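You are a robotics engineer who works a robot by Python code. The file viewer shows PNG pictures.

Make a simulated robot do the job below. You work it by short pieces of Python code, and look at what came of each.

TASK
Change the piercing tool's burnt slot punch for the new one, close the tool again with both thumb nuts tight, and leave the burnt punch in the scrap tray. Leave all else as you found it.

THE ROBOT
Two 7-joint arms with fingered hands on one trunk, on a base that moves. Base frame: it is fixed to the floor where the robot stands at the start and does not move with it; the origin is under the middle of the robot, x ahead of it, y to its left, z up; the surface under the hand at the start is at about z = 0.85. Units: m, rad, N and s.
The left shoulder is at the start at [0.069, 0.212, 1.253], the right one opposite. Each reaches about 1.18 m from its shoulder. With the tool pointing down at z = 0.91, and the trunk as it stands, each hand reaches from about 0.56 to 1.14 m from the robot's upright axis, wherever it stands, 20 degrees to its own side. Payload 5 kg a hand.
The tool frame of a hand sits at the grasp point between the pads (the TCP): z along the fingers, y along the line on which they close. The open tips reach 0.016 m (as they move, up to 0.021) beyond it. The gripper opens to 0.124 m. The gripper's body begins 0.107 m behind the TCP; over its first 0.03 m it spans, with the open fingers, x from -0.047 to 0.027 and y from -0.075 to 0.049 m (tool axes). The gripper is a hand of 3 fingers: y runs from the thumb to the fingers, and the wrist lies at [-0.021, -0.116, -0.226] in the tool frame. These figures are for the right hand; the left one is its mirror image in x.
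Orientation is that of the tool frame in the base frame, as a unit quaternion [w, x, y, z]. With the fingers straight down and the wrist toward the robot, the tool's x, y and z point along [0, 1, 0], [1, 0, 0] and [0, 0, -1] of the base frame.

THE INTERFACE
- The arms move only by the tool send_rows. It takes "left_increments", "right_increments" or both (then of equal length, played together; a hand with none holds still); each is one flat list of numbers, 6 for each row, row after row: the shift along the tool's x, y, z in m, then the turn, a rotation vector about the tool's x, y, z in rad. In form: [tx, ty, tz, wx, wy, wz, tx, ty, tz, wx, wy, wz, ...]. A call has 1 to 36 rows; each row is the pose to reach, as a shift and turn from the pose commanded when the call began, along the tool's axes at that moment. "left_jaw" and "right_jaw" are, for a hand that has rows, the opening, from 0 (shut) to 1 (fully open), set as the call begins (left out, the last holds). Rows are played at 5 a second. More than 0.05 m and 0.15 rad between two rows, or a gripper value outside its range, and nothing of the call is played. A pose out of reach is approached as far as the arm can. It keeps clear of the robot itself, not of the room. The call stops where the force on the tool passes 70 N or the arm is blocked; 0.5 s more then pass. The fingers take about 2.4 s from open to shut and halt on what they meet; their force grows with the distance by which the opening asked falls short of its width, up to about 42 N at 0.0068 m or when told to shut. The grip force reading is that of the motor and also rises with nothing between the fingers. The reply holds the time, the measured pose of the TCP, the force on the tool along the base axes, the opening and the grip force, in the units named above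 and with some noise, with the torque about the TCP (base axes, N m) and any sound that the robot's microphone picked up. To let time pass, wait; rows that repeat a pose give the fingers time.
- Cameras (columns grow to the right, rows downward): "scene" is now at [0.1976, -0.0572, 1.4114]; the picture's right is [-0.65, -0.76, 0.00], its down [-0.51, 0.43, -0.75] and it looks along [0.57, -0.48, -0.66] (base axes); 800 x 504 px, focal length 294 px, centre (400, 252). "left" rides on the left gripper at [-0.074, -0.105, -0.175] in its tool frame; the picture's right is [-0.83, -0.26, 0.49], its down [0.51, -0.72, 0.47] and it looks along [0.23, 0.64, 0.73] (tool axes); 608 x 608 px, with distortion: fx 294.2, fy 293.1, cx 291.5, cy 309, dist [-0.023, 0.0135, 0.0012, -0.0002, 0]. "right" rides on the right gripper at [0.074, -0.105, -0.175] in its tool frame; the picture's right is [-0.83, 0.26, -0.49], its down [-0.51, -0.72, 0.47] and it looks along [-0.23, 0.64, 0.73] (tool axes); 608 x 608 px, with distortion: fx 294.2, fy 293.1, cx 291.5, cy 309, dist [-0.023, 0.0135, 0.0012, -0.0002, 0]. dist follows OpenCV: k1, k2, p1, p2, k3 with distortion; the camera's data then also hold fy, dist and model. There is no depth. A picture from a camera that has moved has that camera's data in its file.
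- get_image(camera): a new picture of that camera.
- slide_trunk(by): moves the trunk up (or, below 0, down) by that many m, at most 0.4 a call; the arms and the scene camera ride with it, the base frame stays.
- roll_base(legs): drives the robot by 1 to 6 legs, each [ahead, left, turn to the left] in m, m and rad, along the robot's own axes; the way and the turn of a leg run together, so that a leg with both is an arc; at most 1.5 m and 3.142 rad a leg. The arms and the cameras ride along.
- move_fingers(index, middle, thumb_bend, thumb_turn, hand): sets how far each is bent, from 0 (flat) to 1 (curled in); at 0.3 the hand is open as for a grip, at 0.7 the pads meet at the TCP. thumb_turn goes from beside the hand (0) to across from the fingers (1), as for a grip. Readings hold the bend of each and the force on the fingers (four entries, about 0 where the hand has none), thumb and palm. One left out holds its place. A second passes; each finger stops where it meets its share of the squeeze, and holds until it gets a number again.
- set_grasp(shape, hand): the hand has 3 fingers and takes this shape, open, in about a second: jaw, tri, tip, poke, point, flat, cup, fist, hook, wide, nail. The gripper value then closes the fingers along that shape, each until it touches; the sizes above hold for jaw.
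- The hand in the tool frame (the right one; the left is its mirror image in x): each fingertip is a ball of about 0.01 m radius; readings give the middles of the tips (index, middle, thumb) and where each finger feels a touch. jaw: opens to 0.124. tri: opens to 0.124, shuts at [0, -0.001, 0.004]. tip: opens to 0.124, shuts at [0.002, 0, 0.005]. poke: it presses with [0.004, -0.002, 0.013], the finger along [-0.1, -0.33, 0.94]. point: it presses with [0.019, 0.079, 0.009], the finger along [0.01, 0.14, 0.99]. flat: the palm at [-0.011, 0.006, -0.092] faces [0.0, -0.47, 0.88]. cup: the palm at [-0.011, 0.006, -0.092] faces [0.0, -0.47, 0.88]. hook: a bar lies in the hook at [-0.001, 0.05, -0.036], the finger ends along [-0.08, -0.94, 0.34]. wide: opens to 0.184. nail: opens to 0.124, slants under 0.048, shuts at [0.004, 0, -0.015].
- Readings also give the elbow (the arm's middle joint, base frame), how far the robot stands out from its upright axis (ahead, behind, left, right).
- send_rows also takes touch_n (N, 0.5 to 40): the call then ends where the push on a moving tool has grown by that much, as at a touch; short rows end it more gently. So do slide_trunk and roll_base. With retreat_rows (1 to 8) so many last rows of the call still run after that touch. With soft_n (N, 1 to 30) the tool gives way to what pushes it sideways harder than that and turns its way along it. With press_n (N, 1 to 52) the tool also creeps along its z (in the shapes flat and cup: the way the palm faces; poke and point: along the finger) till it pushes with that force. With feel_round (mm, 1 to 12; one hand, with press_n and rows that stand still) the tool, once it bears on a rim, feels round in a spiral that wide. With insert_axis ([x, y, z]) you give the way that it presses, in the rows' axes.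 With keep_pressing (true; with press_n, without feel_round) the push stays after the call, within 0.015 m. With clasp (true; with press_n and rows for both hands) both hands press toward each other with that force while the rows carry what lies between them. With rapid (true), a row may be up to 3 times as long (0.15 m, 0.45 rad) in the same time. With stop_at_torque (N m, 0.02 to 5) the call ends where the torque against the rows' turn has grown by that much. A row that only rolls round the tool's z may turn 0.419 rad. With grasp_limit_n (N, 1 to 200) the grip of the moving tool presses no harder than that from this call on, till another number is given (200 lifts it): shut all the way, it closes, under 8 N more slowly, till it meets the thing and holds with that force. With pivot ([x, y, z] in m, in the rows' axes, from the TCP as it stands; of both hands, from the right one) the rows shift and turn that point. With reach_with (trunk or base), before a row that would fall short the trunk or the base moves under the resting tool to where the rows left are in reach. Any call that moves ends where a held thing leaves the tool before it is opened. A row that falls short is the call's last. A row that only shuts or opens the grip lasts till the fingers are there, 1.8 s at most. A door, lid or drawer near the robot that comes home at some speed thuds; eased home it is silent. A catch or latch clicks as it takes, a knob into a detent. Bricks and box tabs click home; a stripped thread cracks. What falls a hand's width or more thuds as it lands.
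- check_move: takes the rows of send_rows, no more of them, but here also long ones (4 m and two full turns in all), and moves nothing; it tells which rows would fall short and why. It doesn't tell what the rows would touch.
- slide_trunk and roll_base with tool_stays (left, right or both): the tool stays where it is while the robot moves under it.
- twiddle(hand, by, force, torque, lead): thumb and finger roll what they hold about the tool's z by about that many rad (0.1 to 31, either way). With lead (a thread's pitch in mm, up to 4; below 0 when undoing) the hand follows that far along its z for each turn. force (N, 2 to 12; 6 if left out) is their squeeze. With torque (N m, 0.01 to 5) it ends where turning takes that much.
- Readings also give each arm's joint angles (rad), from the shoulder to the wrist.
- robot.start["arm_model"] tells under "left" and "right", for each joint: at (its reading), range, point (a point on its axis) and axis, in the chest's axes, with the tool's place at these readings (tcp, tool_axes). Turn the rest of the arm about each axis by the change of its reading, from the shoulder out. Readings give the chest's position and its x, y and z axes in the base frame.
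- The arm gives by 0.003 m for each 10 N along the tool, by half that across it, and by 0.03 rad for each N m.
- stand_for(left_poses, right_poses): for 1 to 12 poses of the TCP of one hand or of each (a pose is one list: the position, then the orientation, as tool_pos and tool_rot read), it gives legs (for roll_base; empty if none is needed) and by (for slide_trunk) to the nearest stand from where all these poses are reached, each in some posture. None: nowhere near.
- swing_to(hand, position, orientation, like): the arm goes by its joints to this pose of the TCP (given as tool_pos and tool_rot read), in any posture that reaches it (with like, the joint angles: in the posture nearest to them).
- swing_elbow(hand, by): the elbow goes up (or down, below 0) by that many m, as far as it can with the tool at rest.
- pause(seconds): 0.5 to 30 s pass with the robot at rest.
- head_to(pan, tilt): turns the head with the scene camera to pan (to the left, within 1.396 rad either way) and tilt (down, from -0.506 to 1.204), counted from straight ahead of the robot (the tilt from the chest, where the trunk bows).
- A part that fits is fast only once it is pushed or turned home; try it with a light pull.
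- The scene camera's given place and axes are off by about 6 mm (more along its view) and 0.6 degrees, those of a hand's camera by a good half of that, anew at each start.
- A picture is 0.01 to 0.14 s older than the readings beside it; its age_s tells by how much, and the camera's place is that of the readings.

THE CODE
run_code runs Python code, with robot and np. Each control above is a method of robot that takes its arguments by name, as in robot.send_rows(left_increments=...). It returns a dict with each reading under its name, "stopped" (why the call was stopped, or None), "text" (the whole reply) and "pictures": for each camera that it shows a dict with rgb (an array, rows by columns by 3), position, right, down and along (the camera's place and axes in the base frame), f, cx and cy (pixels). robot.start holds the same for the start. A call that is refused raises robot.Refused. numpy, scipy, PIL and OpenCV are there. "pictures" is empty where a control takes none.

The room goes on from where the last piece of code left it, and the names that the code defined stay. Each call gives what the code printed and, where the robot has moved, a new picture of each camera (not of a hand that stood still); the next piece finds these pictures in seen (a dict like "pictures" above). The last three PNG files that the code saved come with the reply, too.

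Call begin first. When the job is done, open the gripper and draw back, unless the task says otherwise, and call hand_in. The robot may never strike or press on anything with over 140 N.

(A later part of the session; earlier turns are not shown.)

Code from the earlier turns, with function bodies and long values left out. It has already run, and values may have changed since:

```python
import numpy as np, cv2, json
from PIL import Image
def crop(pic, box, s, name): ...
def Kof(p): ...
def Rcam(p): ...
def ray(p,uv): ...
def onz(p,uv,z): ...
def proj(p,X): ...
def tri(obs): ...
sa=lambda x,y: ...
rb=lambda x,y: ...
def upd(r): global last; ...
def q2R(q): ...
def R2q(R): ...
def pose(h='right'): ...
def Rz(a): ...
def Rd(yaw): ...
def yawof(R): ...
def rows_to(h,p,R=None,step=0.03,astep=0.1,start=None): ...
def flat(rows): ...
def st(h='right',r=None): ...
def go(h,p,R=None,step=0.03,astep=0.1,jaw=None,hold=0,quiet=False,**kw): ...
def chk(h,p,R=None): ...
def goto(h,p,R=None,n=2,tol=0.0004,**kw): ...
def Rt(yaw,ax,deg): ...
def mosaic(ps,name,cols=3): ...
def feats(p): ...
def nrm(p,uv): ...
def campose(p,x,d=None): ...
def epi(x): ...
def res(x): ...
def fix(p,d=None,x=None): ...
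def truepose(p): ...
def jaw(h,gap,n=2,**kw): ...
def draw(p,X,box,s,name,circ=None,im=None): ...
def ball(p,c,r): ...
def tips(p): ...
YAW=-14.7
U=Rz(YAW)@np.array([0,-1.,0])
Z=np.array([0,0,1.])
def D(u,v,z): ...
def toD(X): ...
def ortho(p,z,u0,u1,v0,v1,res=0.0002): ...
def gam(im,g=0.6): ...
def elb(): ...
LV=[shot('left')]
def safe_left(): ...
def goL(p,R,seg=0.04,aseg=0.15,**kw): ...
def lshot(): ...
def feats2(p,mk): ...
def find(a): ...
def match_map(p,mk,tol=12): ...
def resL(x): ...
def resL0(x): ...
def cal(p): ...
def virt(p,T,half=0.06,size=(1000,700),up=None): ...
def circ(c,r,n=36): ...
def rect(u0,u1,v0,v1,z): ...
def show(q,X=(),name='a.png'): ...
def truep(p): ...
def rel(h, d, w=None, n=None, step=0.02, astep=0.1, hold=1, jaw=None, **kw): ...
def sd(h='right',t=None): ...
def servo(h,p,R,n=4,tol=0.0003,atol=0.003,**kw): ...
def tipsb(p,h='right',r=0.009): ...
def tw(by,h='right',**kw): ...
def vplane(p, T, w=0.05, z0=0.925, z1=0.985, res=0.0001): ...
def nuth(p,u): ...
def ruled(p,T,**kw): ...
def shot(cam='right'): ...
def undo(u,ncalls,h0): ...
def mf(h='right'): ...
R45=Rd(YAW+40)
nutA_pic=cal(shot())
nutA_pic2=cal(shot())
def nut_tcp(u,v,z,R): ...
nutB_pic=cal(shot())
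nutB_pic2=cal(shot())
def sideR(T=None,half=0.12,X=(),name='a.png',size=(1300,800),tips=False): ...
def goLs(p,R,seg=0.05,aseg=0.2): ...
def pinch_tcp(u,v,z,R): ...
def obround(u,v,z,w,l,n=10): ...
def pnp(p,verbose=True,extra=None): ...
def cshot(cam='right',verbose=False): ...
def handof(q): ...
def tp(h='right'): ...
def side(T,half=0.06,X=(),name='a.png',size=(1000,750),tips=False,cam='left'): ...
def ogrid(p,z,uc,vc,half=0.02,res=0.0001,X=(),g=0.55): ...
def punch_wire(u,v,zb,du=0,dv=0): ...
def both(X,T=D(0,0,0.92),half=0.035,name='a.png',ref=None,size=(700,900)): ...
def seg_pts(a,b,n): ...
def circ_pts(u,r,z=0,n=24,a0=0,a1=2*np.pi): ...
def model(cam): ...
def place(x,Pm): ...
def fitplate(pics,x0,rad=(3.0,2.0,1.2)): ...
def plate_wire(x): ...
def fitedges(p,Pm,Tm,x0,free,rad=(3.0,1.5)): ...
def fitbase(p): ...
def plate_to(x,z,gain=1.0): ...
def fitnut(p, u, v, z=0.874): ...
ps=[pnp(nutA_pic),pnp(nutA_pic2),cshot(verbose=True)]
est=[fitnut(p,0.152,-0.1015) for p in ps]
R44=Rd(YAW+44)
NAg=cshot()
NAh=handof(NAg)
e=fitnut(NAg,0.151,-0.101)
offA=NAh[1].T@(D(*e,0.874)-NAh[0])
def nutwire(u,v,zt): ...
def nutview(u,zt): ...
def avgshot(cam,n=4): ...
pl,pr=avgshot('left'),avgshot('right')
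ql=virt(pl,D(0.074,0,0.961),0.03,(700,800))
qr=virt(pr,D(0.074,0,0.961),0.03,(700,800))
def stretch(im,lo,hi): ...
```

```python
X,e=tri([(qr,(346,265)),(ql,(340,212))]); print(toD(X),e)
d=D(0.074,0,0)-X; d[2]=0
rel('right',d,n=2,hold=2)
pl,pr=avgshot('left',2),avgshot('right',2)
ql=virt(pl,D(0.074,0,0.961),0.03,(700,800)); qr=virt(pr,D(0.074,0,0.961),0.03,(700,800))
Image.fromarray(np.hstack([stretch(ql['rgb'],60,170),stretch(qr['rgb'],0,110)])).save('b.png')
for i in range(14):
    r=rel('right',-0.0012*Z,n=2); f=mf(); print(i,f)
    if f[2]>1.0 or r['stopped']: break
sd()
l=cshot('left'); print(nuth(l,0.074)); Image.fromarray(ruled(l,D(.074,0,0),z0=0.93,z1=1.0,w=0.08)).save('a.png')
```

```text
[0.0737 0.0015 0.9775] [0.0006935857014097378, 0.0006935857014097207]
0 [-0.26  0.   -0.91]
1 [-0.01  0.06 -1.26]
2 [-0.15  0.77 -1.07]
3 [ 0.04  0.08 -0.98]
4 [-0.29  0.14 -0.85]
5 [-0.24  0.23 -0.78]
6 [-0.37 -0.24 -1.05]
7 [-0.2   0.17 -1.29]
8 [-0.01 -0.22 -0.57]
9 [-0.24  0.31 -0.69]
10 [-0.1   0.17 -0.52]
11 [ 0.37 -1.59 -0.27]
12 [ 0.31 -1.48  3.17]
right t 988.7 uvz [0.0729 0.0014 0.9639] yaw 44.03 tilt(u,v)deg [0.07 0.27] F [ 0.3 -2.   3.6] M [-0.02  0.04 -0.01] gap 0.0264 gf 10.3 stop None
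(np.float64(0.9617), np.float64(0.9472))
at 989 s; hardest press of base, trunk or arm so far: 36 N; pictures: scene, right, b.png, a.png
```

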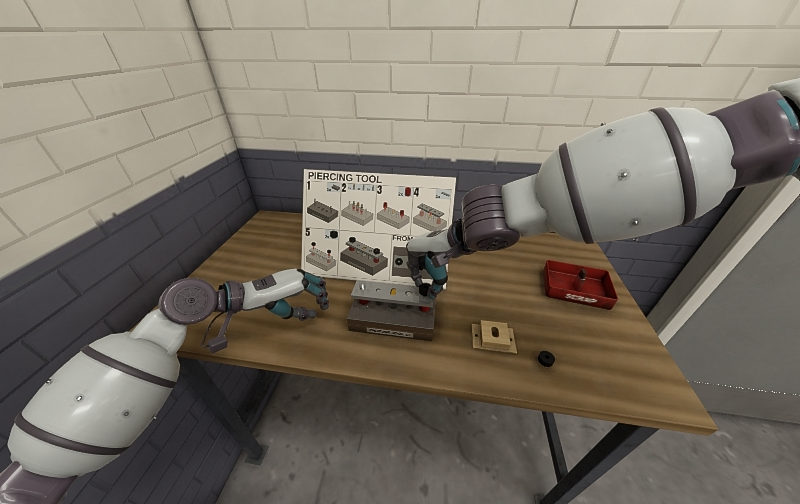

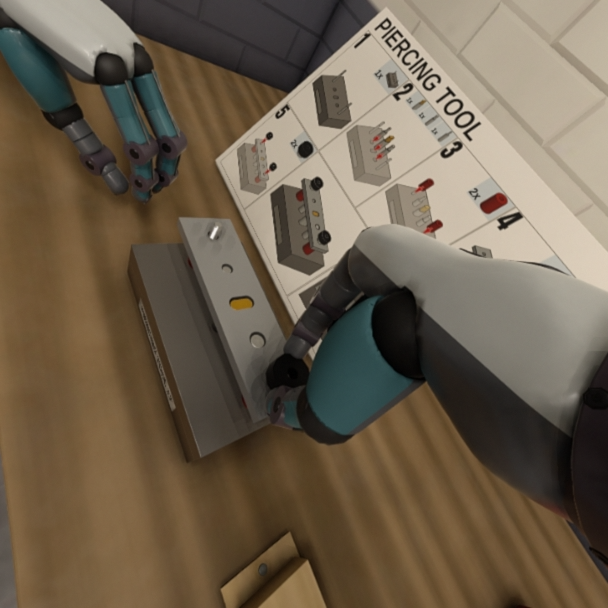

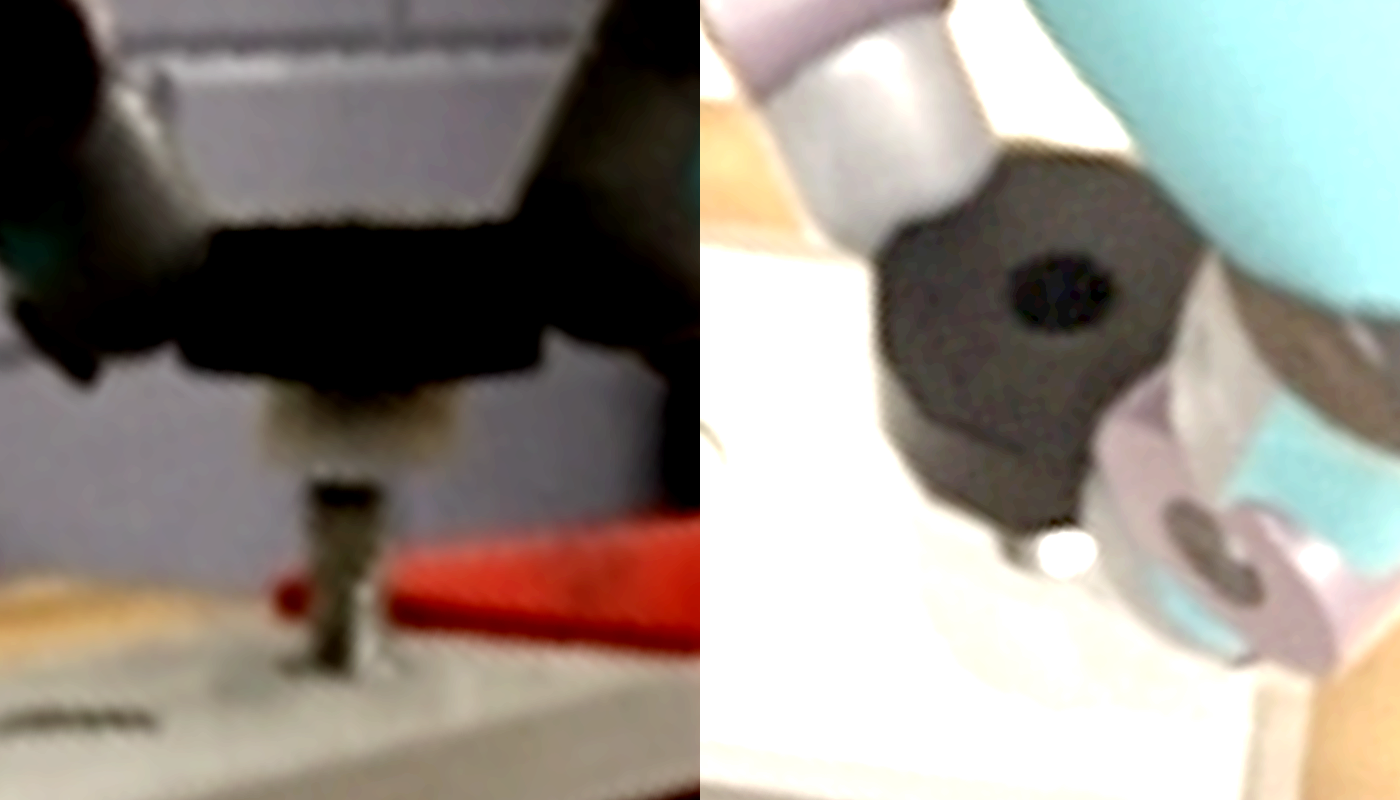

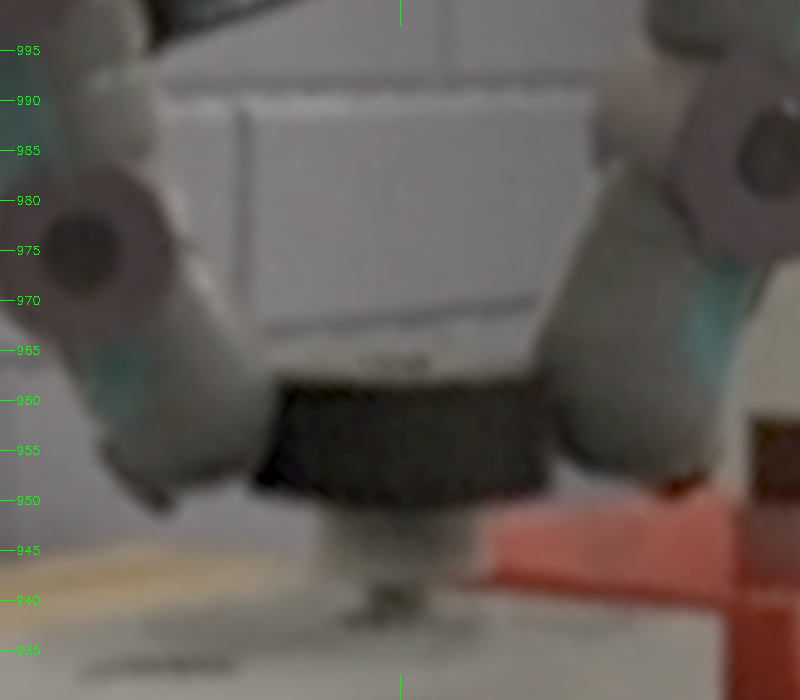

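```python
for i in range(4):
    r=rel('right',-0.0001*Z,[0,0,-0.18],n=2,pivot=[0.001,-0.002,0.004],stop_at_torque=0.15); print(mf(),r['right_moment'],r['stopped'])
    if r['stopped']: break
l0=cshot('left'); print(nuth(l0,0.074)); sd()
jaw('right',0.040,n=2)
R40=Rd(YAW+40)
servo('right',nut_tcp(0.074,0,0.9565,R40),R40,n=3,tol=0.0005)
l1=cshot('left'); print(nuth(l1,0.074))
r=tw(6.3,force=6,torque=0.08)
l2=cshot('left'); print(nuth(l2,0.074))
Image.fromarray(np.hstack([ruled(p,D(.074,0,0)) for p in (l0,l1,l2)])).save('a.png')
```

```text
[0.03 0.14 3.15] [-0.03, -0.01, 0.04] None
[-2.06  2.05  2.2 ] [0.02, -0.05, 0.02] None
[-2.64  0.49  5.69] [0.04, -0.01, -0.01] None
[-0.33  1.45 -3.04] [-0.02, -0.03, 0.01] None
(np.float64(0.9616), np.float64(0.9456))
right t 994.7 uvz [0.075  0.0009 0.96  ] yaw 2.58 tilt(u,v)deg [ 0.23 -0.03] F [ 0.2  1.3 -3.6] M [ 0.02 -0.01  0.01] gap 0.0265 gf 9.8 stop None
right t 996.2 p [ 0.6197 -0.4169  0.9609] yaw -12.2 z [-0.0019 -0.0041 -1.    ] F [-1.0, 0.1, -0.6] M [0.0, 0.04, 0.01] gap 0.0414 gf 0.0 stop None
[[0.0011, 0.03, 0.0058], [-0.0137, -0.0052, -0.0575], [-0.0009, -0.0304, 0.0028]] [0.0, 0.0, 0.0, 0.0, 0.1, 0.0]
right t 999.6 uvz [0.0746 0.0005 0.9607] yaw 39.80 tilt(u,v)deg [0.34 0.02] F [ 0.9 -0.5 -0.1] M [-0.04 -0.   -0.01] gap 0.0414 gf 0.0 stop None
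(np.float64(0.9617), np.float64(0.9463))
['fingers rolled: 6.318', 'strokes: 11'] [0.4, 0.15, 0.0]
right t 1024.5 uvz [0.0746 0.0015 0.9609] yaw 39.89 tilt(u,v)deg [ 0.34 -0.01] F [ 0.   0.3 -0.2] M [-0.02  0.04  0.  ] gap 0.0222 gf 0.1 stop None
(np.float64(0.9598), np.float64(0.9442))
at 1025 s; hardest press of base, trunk or arm so far: 36 N; pictures: scene, right, a.png
```

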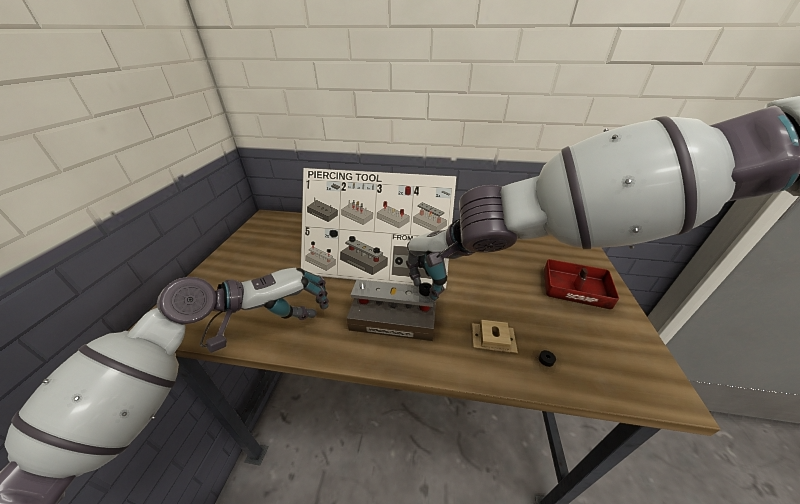

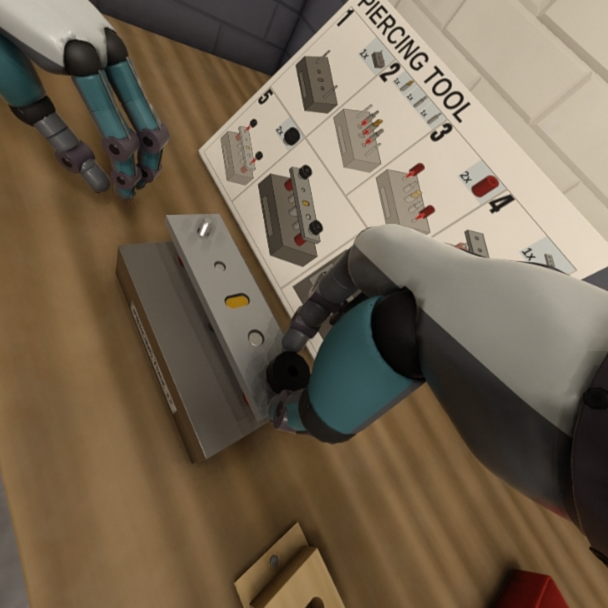

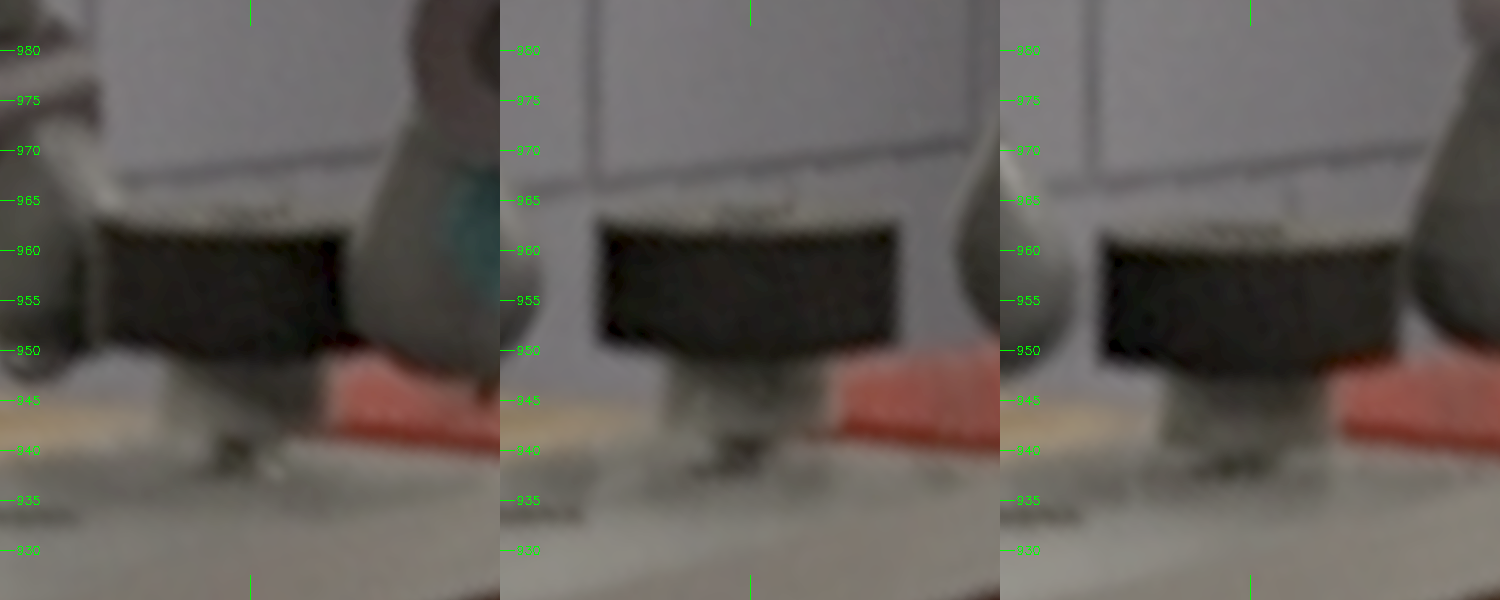

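```python
ims=[]; h=0.9598
for i in range(2):
    jaw('right',0.038,n=1)
    servo('right',nut_tcp(0.074,0,h-0.0055,R40),R40,n=2,tol=0.0006)
    r=tw(6.3,force=6,torque=0.08)
    l=cshot('left'); hh=nuth(l,0.074); print(hh); h=hh[0]; ims.append(ruled(l,D(.074,0,0)))
    if r['stopped'] or r['fingers rolled']<5.5: break
Image.fromarray(np.hstack(ims+[ruled(pnp(cal(LV[-1]),False),D(.074,0,0))])).save('a.png')
print('at the start',nuth(pnp(cal(LV[-1]),False),0.074),nuth(pnp(cal(LV[-1]),False),-0.074))
```

```text
right t 1025.6 p [ 0.6201 -0.4151  0.9619] yaw 25.1 z [-0.0043 -0.0067 -1.    ] F [1.0, -0.2, 0.9] M [-0.04, 0.02, 0.03] gap 0.0349 gf 0.0 stop None
[[0.0011, 0.0284, 0.0049], [-0.0137, -0.0034, -0.0569], [0.0009, -0.0294, 0.0032]] [0.1, 0.1, 0.0, 0.0, 0.0, 0.0]
right t 1027.0 uvz [0.0753 0.0011 0.9585] yaw 39.87 tilt(u,v)deg [-0.16 -0.1 ] F [ 0.8 -0.9 -0.4] M [-0.01 -0.01  0.06] gap 0.0349 gf 0.1 stop None
['fingers rolled: 6.336', 'strokes: 11'] [0.08, 0.17, 0.33]
right t 1051.8 uvz [0.075  0.0013 0.9582] yaw 39.85 tilt(u,v)deg [-0.11 -0.15] F [0.6 0.1 1. ] M [-0.01  0.01  0.  ] gap 0.0216 gf 0.1 stop None
(np.float64(0.9582), np.float64(0.9432))
right t 1052.5 p [ 0.6209 -0.417   0.9585] yaw 25.0 z [-0.0023  0.0038 -1.    ] F [0.7, 0.5, 0.3] M [-0.01, 0.0, 0.0] gap 0.0386 gf 0.0 stop None
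[[0.0011, 0.0285, 0.005], [-0.0129, -0.0031, -0.0566], [-0.0005, -0.0298, 0.0025]] [0.1, 0.1, 0.1, 0.1, 0.0, 0.1]
right t 1054.0 uvz [0.0738 0.0014 0.957 ] yaw 39.82 tilt(u,v)deg [-0.24  0.38] F [0.3 0.3 0.4] M [-0.01  0.02  0.01] gap 0.0366 gf 0.1 stop None
['fingers rolled: 6.301', 'strokes: 11'] [0.4, 0.39, 0.1]
right t 1078.8 uvz [0.0739 0.0016 0.9566] yaw 39.83 tilt(u,v)deg [-0.23  0.37] F [-0.4  0.1 -0.6] M [-0.03 -0.02  0.02] gap 0.0244 gf 0.0 stop None
(np.float64(0.9567), np.float64(0.9377))
at the start (np.float64(0.9565), np.float64(0.9417)) (np.float64(0.956), np.float64(0.9371))
at 1079 s; hardest press of base, trunk or arm so far: 36 N; pictures: scene, right, a.png
```

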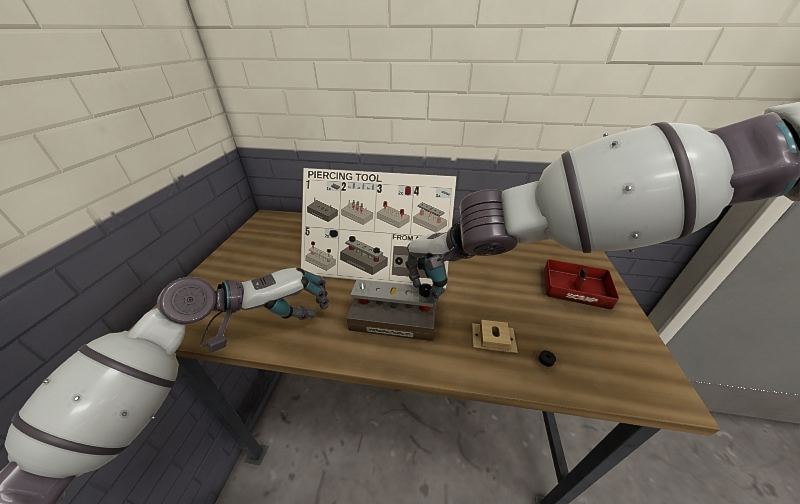

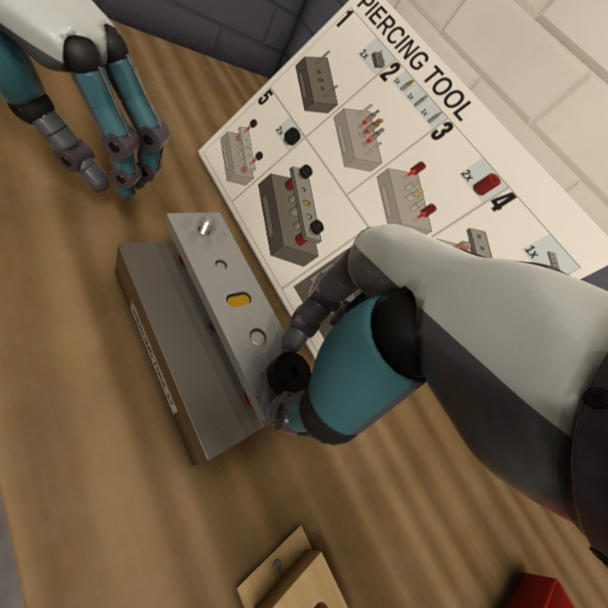

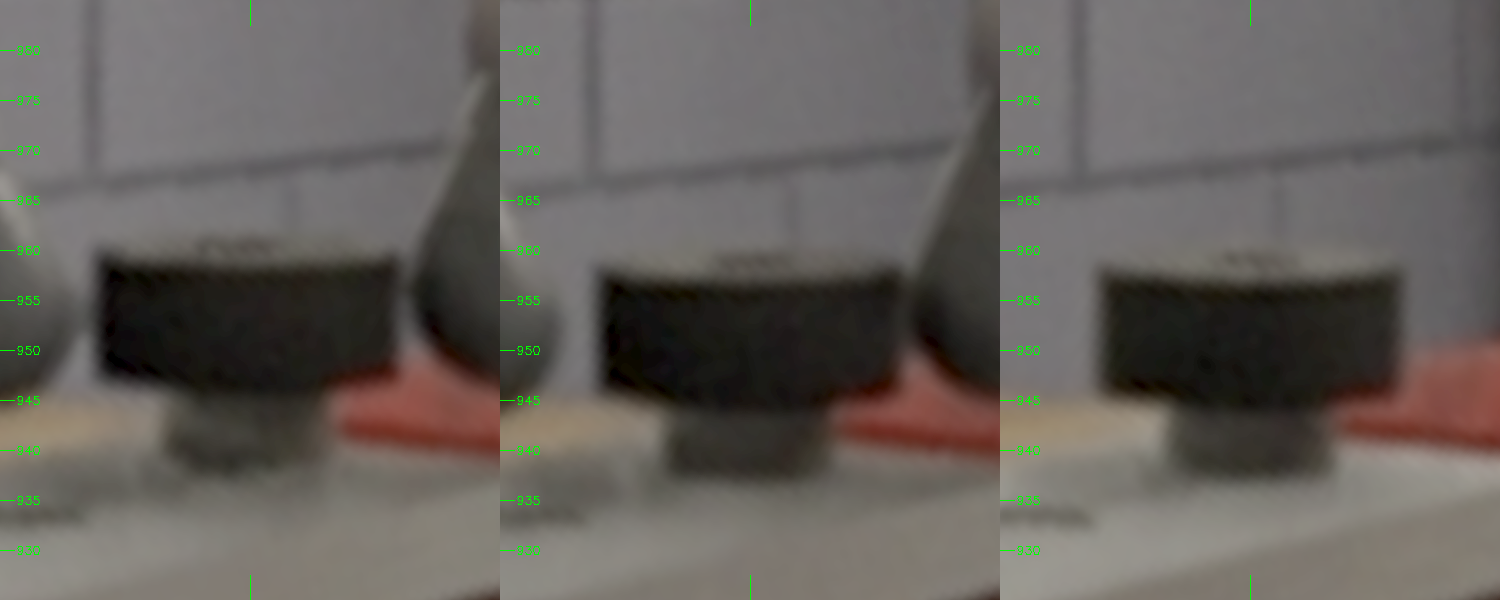

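```python
jaw('right',0.044,n=2)
rel('right',0.05*Z,step=0.012)
go('right',D(0.343,-0.0775,1.0),R40,quiet=True); elb()
servo('right',nut_tcp(0.343,-0.0775,0.91,R40),R40,n=2,tol=0.0006)
ps=[pnp(nutB_pic),pnp(nutB_pic2),cshot(verbose=True)]
est=[fitnut(p,0.343,-0.0775,0.8735) for p in ps]
Image.fromarray(np.hstack([ogrid(p,0.8735,0.343,-0.0775,0.025,X=[circ(D(*e,0.8735),0.0151),circ(D(*e,0.8735),0.0045)],g=0.45) for p,e in zip(ps,est)])).save('a.png')
```

```text
right t 1079.7 p [ 0.6214 -0.4153  0.9571] yaw 25.2 z [ 0.0083  0.0018 -1.    ] F [-0.1, -0.2, -0.8] M [-0.04, -0.01, 0.0] gap 0.0436 gf 0.0 stop None
[[0.0019, 0.0309, 0.0048], [-0.0127, -0.0053, -0.0564], [0.0007, -0.0317, 0.0032]] [0.1, 0.1, 0.0, 0.1, 0.0, 0.0]
elbows (u,v,z): L [-0.4183 -0.6006  0.9262] R [ 0.7751 -0.4378  1.2571] qL [0.833, 0.693, -0.391, 1.829, 1.47, -0.89, -0.688] qR [-0.302, 1.564, 0.663, 2.279, 1.323, -0.897, 0.328]
right t 1087.5 uvz [ 0.3424 -0.0759  0.9143] yaw 39.79 tilt(u,v)deg [-0.    0.08] F [0.3 0.5 0.7] M [-0.01  0.04  0.02] gap 0.0437 gf 0.1 stop None
139 median px before [0.0404 0.1921] after 0.15497406071851572 dpos uvz mm [0.5  0.25 0.05] drot mrad [0.4 0.5 0.6]
178 median px before [-0.0806  0.6938] after 0.165576864956833 dpos uvz mm [ 0.1   0.19 -0.17] drot mrad [-0.8  0.8 -0.3]
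154 median px before [ 0.3056 -0.4014] after 0.1654344453494332 dpos uvz mm [0.04 0.4  0.23] drot mrad [ 0.2 -0.4  0.4]
nut [343.19 -77.16] 38 0.12
nut [343.09 -76.96] 26 0.08
nut [343.14 -77.2 ] 33 0.19
at 1088 s; hardest press of base, trunk or arm so far: 36 N; pictures: scene, right, a.png
```

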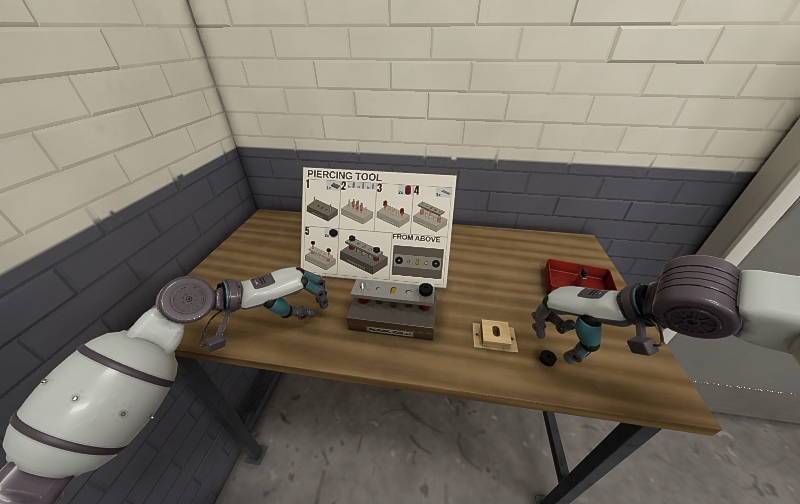

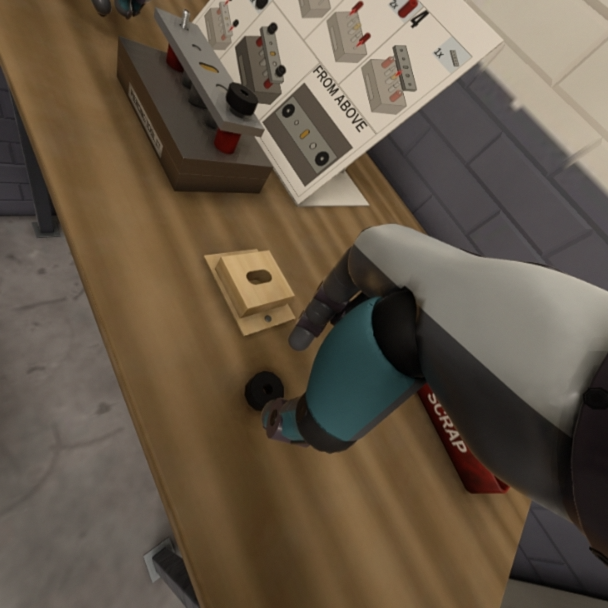

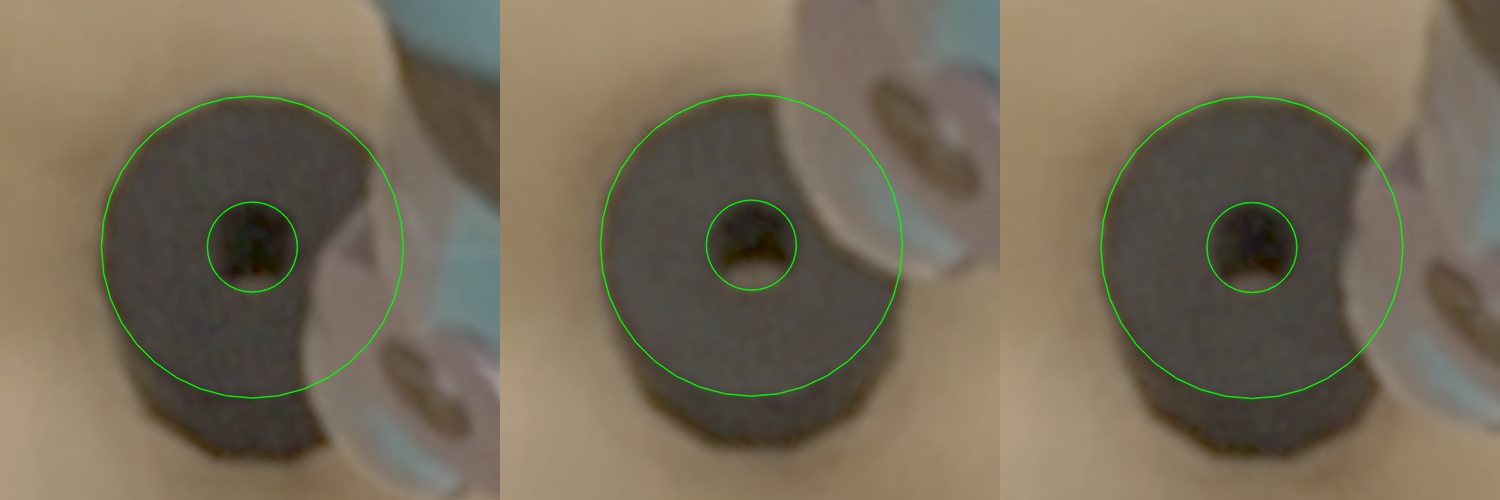

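```python
R27=Rd(YAW+27); R50=Rd(YAW+50)
servo('right',nut_tcp(0.3431,-0.0771,0.885,R27),R27,n=2,tol=0.0006,step=0.008)
servo('right',nut_tcp(0.3431,-0.0771,0.868,R27),R27,n=3,tol=0.0004,step=0.006)
r=jaw('right',0,n=5,grasp_limit_n=10); print(mf())
NBg=cshot(); NBh=handof(NBg); e=fitnut(NBg,0.3431,-0.0771,0.8735)
offB=NBh[1].T@(D(*e,0.8735)-NBh[0]); print('nut top centre in the tool frame',offB)
rel('right',0.024*Z,step=0.006); rel('right',0.125*Z,step=0.015); sd()
go('right',D(-0.074,0,1.015),R50,step=0.018,quiet=True); elb()
servo('right',D(-0.074,0,0.981)-R50@offB,R50,n=3,tol=0.0003,step=0.006)
pl,pr=avgshot('left',2),avgshot('right',2)
ql=virt(pl,D(-0.074,0,0.961),0.03,(700,800)); qr=virt(pr,D(-0.074,0,0.961),0.03,(700,800))
X=nutwire(-0.074,0,0.981)+[circ(D(-0.074,0,0.9545),0.003),circ(D(-0.074,0,0.938),0.004)]
qr2=dict(qr); qr2['rgb']=stretch(qr['rgb'],0,110)
Image.fromarray(np.hstack([show(ql,X,None),show(qr2,X,None)])).save('a.png')
```

```text
right t 1089.5 uvz [ 0.3439 -0.0762  0.8894] yaw 26.75 tilt(u,v)deg [0.41 0.45] F [ 0.2 -1.1 -0.3] M [-0.01 -0.    0.  ] gap 0.0437 gf 0.1 stop None
right t 1092.0 uvz [ 0.3439 -0.0757  0.8718] yaw 27.28 tilt(u,v)deg [ 0.   -0.09] F [ 0.   0.2 -0.7] M [-0.    0.01  0.  ] gap 0.0437 gf 0.0 stop None
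right t 1094.0 p [ 0.4772 -0.6574  0.8729] yaw 12.5 z [-0.0031  0.0025 -1.    ] F [0.4, -0.4, 0.2] M [0.01, -0.02, 0.0] gap 0.0253 gf 10.2 stop None
[[0.0024, 0.0209, 0.0043], [-0.0115, -0.0049, -0.0668], [-0.0013, -0.0242, 0.0038]] [8.7, 0.1, 0.0, 0.1, 8.8, 0.0]
[0.24 0.42 0.15]
nut [343.75 -78.75] 35 0.26
nut top centre in the tool frame [ 0.0014 -0.0026 -0.0019]
right t 1098.1 uvz [ 0.343  -0.0756  1.0208] yaw 27.17 tilt(u,v)deg [-0.07 -0.09] F [-0.3 -0.1 -1.6] M [0.03 0.02 0.03] gap 0.0266 gf 10.3 stop None
elbows (u,v,z): L [-0.4171 -0.6     0.9278] R [ 0.4461 -0.139   1.3717] qL [0.838, 0.695, -0.387, 1.834, 1.468, -0.892, -0.682] qR [-0.815, 2.562, 1.147, 1.873, 1.244, -0.768, 0.873]
right t 1106.9 uvz [-0.0749  0.0028  0.9796] yaw 50.30 tilt(u,v)deg [0.02 0.01] F [ 0.4  0.3 -0.2] M [-0.02 -0.03  0.02] gap 0.0262 gf 9.8 stop None
at 1107 s; hardest press of base, trunk or arm so far: 36 N; pictures: scene, right, a.png
```

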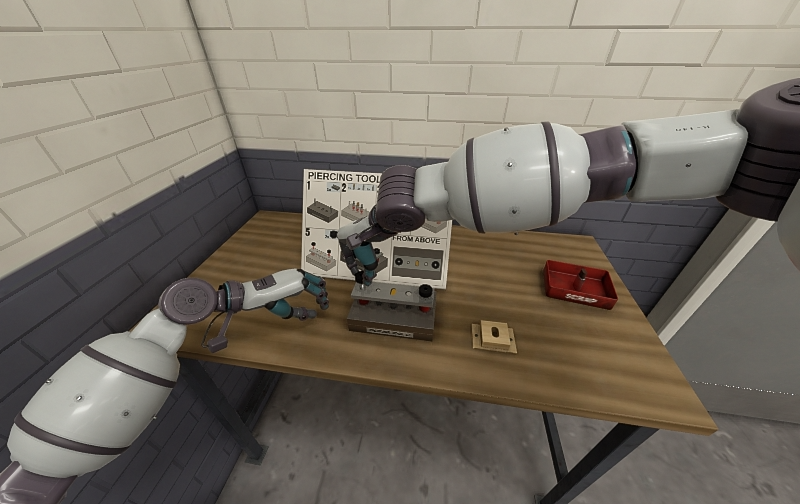

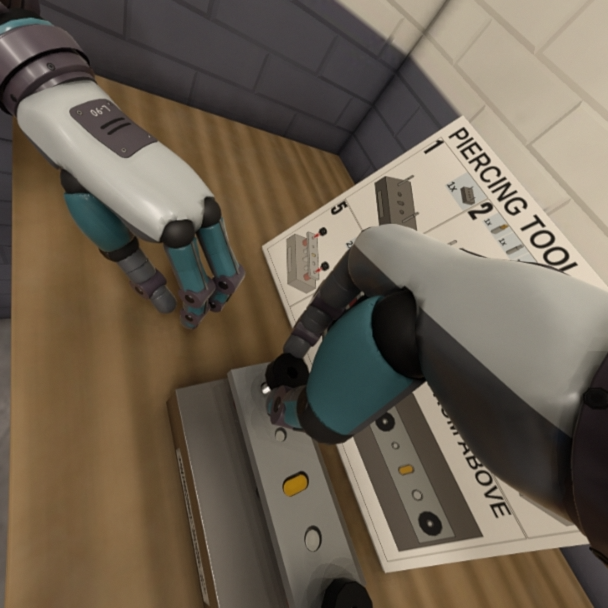

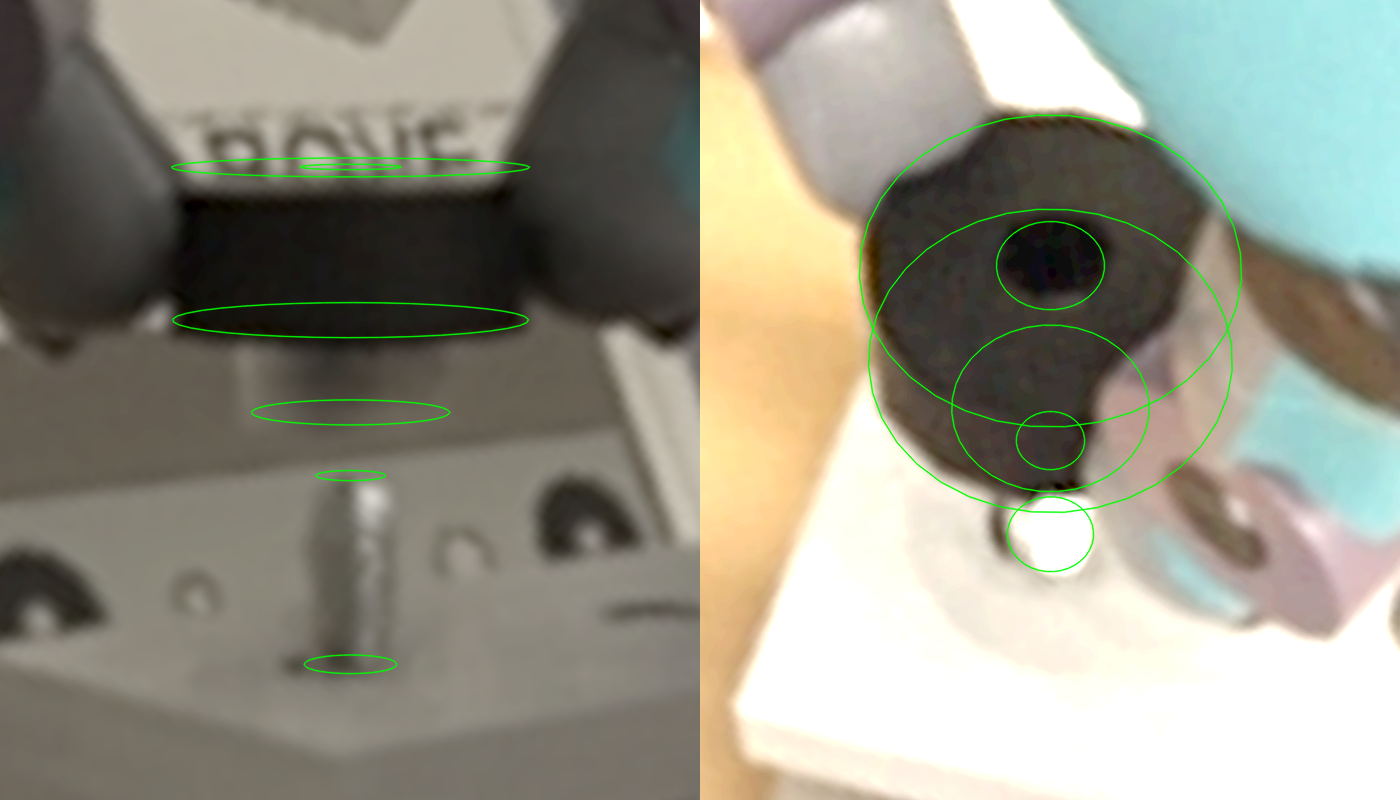

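```python
X,e=tri([(qr,(355,257)),(ql,(346,185))]); print(toD(X),e)
d=D(-0.074,0,0)-X; d[2]=-0.002; d[:2]*=0.8
rel('right',d,n=2,hold=2)
pl,pr=avgshot('left',2),avgshot('right',2)
ql=virt(pl,D(-0.074,0,0.961),0.03,(700,800)); qr=virt(pr,D(-0.074,0,0.961),0.03,(700,800))
X=nutwire(-0.074,0,0.9775)+[circ(D(-0.074,0,0.9545),0.003),circ(D(-0.074,0,0.938),0.004)]
qr2=dict(qr); qr2['rgb']=stretch(qr['rgb'],0,110)
Image.fromarray(np.hstack([show(ql,X,None),show(qr2,X,None)])).save('b.png')
for i in range(15):
    r=rel('right',-0.0012*Z,n=2); f=mf(); print(i,f)
    if f[2]>1.0 or r['stopped']: break
sd()
l=cshot('left'); print(nuth(l,-0.074)); Image.fromarray(ruled(l,D(-.074,0,0),z0=0.93,z1=1.0,w=0.08)).save('a.png')
```

```text
[-0.0738  0.0014  0.9796] [0.000432721936161026, 0.0004327219361610162]
0 [-0.13  0.05 -0.68]
1 [ 0.69 -0.35 -0.38]
2 [ 0.98  0.07 -1.29]
3 [ 1.53 -0.28 -0.48]
4 [ 0.31  0.83 -0.79]
5 [ 1.06 -0.07 -0.42]
6 [ 0.54 -0.25 -0.44]
7 [ 0.43  0.06 -1.36]
8 [ 1.42 -0.08  0.13]
9 [ 2.5  -0.2   0.58]
10 [ 3.7  -0.64 -0.94]
11 [ 3.65 -0.14 -0.43]
12 [ 2.06 -0.52  3.07]
right t 1125.6 uvz [-0.0754  0.002   0.9631] yaw 50.25 tilt(u,v)deg [-0.04  0.1 ] F [2.4 0.1 3.7] M [-0.05  0.02 -0.05] gap 0.0242 gf 10.1 stop None
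(np.float64(0.9611), np.float64(0.9431))
at 1126 s; hardest press of base, trunk or arm so far: 36 N; pictures: scene, right, b.png, a.png
```

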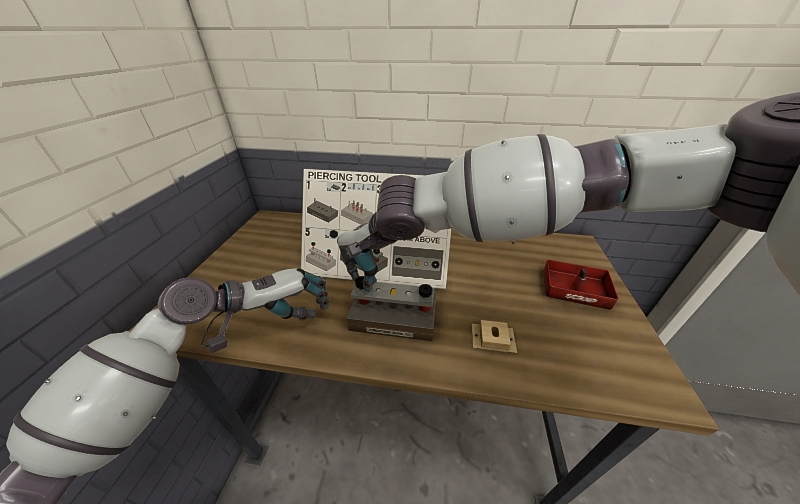

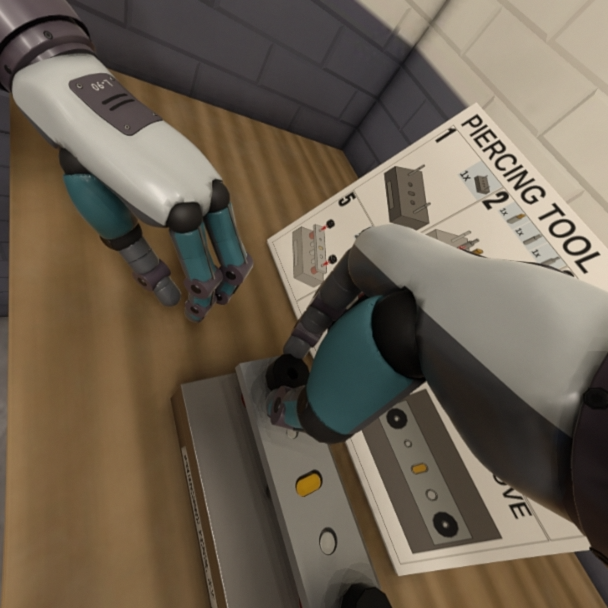

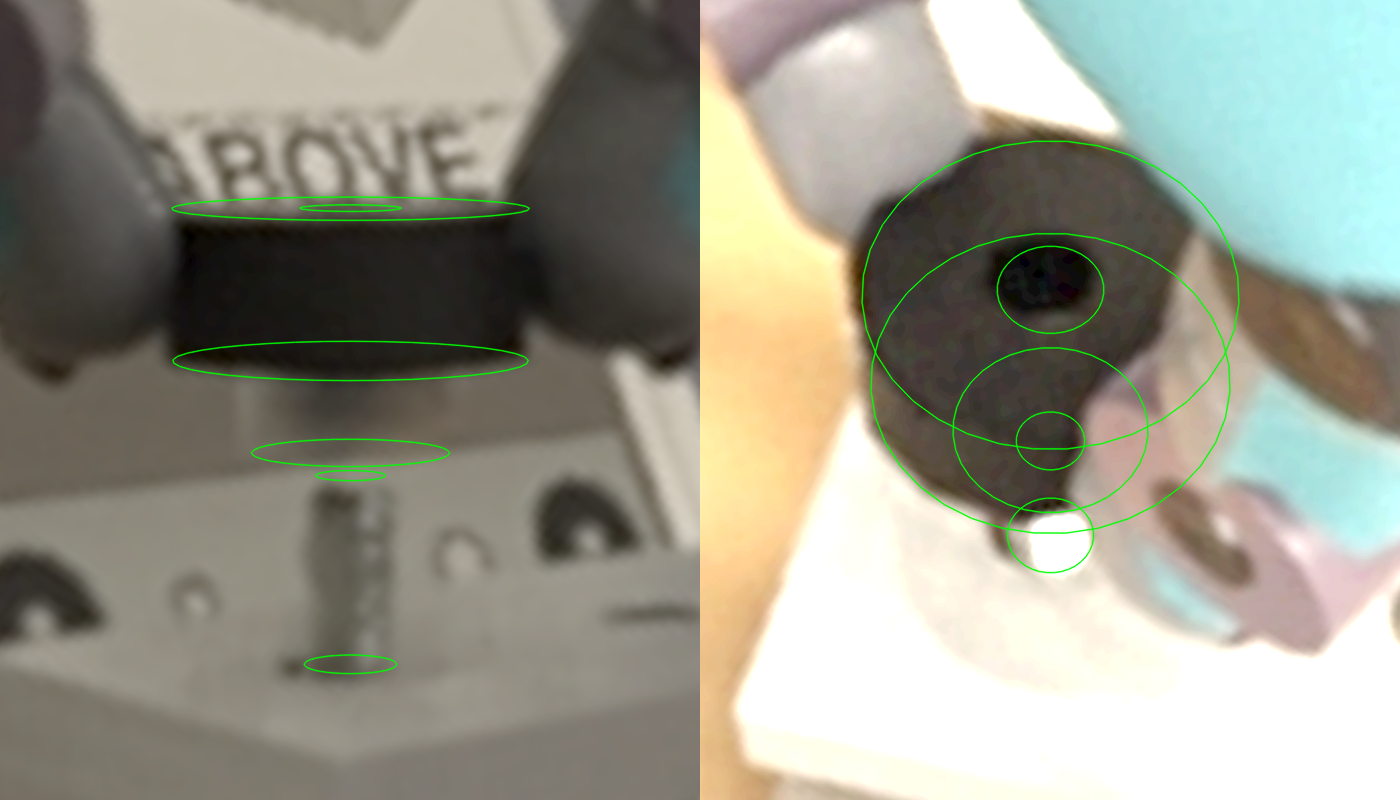

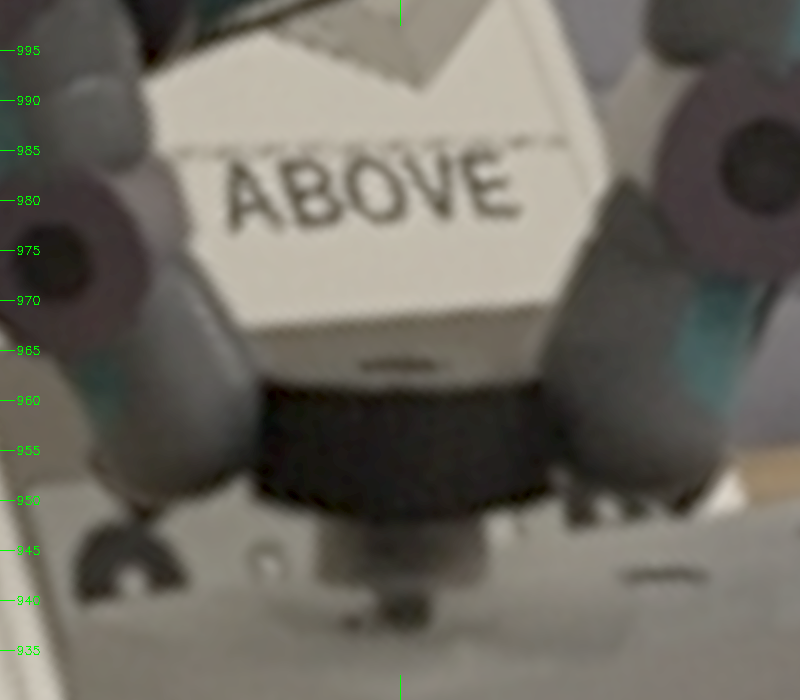

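```python
for i in range(3):
    r=rel('right',-0.0001*Z+(0.0004*U if i==0 else 0),[0,0,-0.15],n=2,pivot=[0.001,-0.002,0.004],stop_at_torque=0.15); print(mf(),r['right_moment'],r['stopped'])
    if r['stopped']: break
l0=cshot('left'); hh=nuth(l0,-0.074); print(hh); sd(); h=hh[0]
ims=[ruled(l0,D(-.074,0,0),w=0.04)]
for i in range(3):
    jaw('right',0.040,n=2)
    servo('right',nut_tcp(-0.074,0,h-0.005,R40),R40,n=2,tol=0.0006)
    r=tw(6.3,force=6,torque=0.08)
    l=cshot('left'); hh=nuth(l,-0.074); print(hh); ims.append(ruled(l,D(-.074,0,0),w=0.04))
    if r['stopped'] or r['fingers rolled']<5.5 or h-hh[0]<0.0006: break
    h=hh[0]
Image.fromarray(np.hstack(ims)).save('a.png')
```

```text
[ 1.45 -0.61  2.83] [-0.01, 0.0, 0.06] None
[1.69 1.49 3.05] [0.0, -0.05, 0.01] None
[-2.44  1.54  2.02] [0.0, -0.09, 0.04] None
(np.float64(0.9611), np.float64(0.9437))
right t 1129.7 uvz [-0.073   0.0009  0.9628] yaw 29.03 tilt(u,v)deg [-0.27  0.46] F [-2.9  1.1  1.9] M [0.05 0.03 0.01] gap 0.0248 gf 10.0 stop None
right t 1132.3 p [ 0.6591 -0.2735  0.9629] yaw 14.4 z [ 0.0068  0.0023 -1.    ] F [0.0, 0.1, -0.5] M [0.02, 0.0, 0.0] gap 0.0427 gf 0.2 stop None
[[0.0012, 0.0302, 0.005], [-0.0129, -0.0061, -0.0583], [0.001, -0.0308, 0.0025]] [0.1, 0.0, 0.0, 0.0, 0.0, 0.0]
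right t 1134.2 uvz [-0.0737  0.0008  0.9592] yaw 39.92 tilt(u,v)deg [ 0.05 -0.03] F [ 0.8  0.  -0.6] M [-0.01 -0.01 -0.01] gap 0.0428 gf 0.0 stop None
['fingers rolled: 6.336', 'strokes: 11'] [0.08, -0.11, 0.3]
right t 1159.2 uvz [-0.0737  0.0009  0.9595] yaw 39.91 tilt(u,v)deg [ 0.07 -0.02] F [-0.1 -0.1  0.1] M [ 0.04  0.01 -0.03] gap 0.023 gf 0.2 stop None
(np.float64(0.9594), np.float64(0.9415))
right t 1160.0 p [ 0.6585 -0.2729  0.9603] yaw 25.2 z [-0.0028 -0.0006 -1.    ] F [0.2, -0.4, -0.3] M [0.0, -0.01, 0.0] gap 0.04 gf 0.0 stop None
[[0.0006, 0.0291, 0.0049], [-0.0129, -0.0036, -0.0574], [-0.001, -0.0317, 0.0023]] [0.0, 0.0, 0.1, 0.0, 0.0, 0.0]
right t 1161.5 uvz [-0.0724  0.0008  0.9588] yaw 39.96 tilt(u,v)deg [ 0.05 -0.05] F [-0.4 -0.1  0.3] M [-0.01 -0.01  0.  ] gap 0.0403 gf 0.1 stop None
['fingers rolled: 6.301', 'strokes: 11'] [1.29, 0.29, 0.07]
right t 1186.5 uvz [-0.0732  0.001   0.9589] yaw 40.35 tilt(u,v)deg [ 0.1  -0.09] F [ 0.4  0.5 -0.2] M [-0.   -0.02 -0.01] gap 0.024 gf 0.0 stop None
(np.float64(0.9578), np.float64(0.9383))
right t 1187.5 p [ 0.6581 -0.2732  0.9595] yaw 25.7 z [ 0.  0. -1.] F [-0.3, -0.1, -0.7] M [0.0, -0.02, 0.03] gap 0.0383 gf 0.0 stop None
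[[0.0014, 0.0295, 0.0052], [-0.0128, -0.0046, -0.0558], [0.0004, -0.031, 0.0045]] [0.0, 0.1, 0.0, 0.0, 0.0, 0.1]
right t 1189.1 uvz [-0.0739  0.0016  0.9559] yaw 39.80 tilt(u,v)deg [0.09 0.04] F [-0.3  0.   0.1] M [ 0.01 -0.02  0.01] gap 0.0387 gf 0.1 stop None
['fingers rolled: 6.248', 'strokes: 10'] [0.36, 0.16, 0.7]
right t 1211.7 uvz [-0.0738  0.0018  0.9553] yaw 39.80 tilt(u,v)deg [0.07 0.02] F [-0.1 -0.   0.1] M [0. 0. 0.] gap 0.0271 gf 0.0 stop None
(np.float64(0.9561), np.float64(0.9367))
at 1212 s; hardest press of base, trunk or arm so far: 36 N; pictures: scene, right, a.png
```

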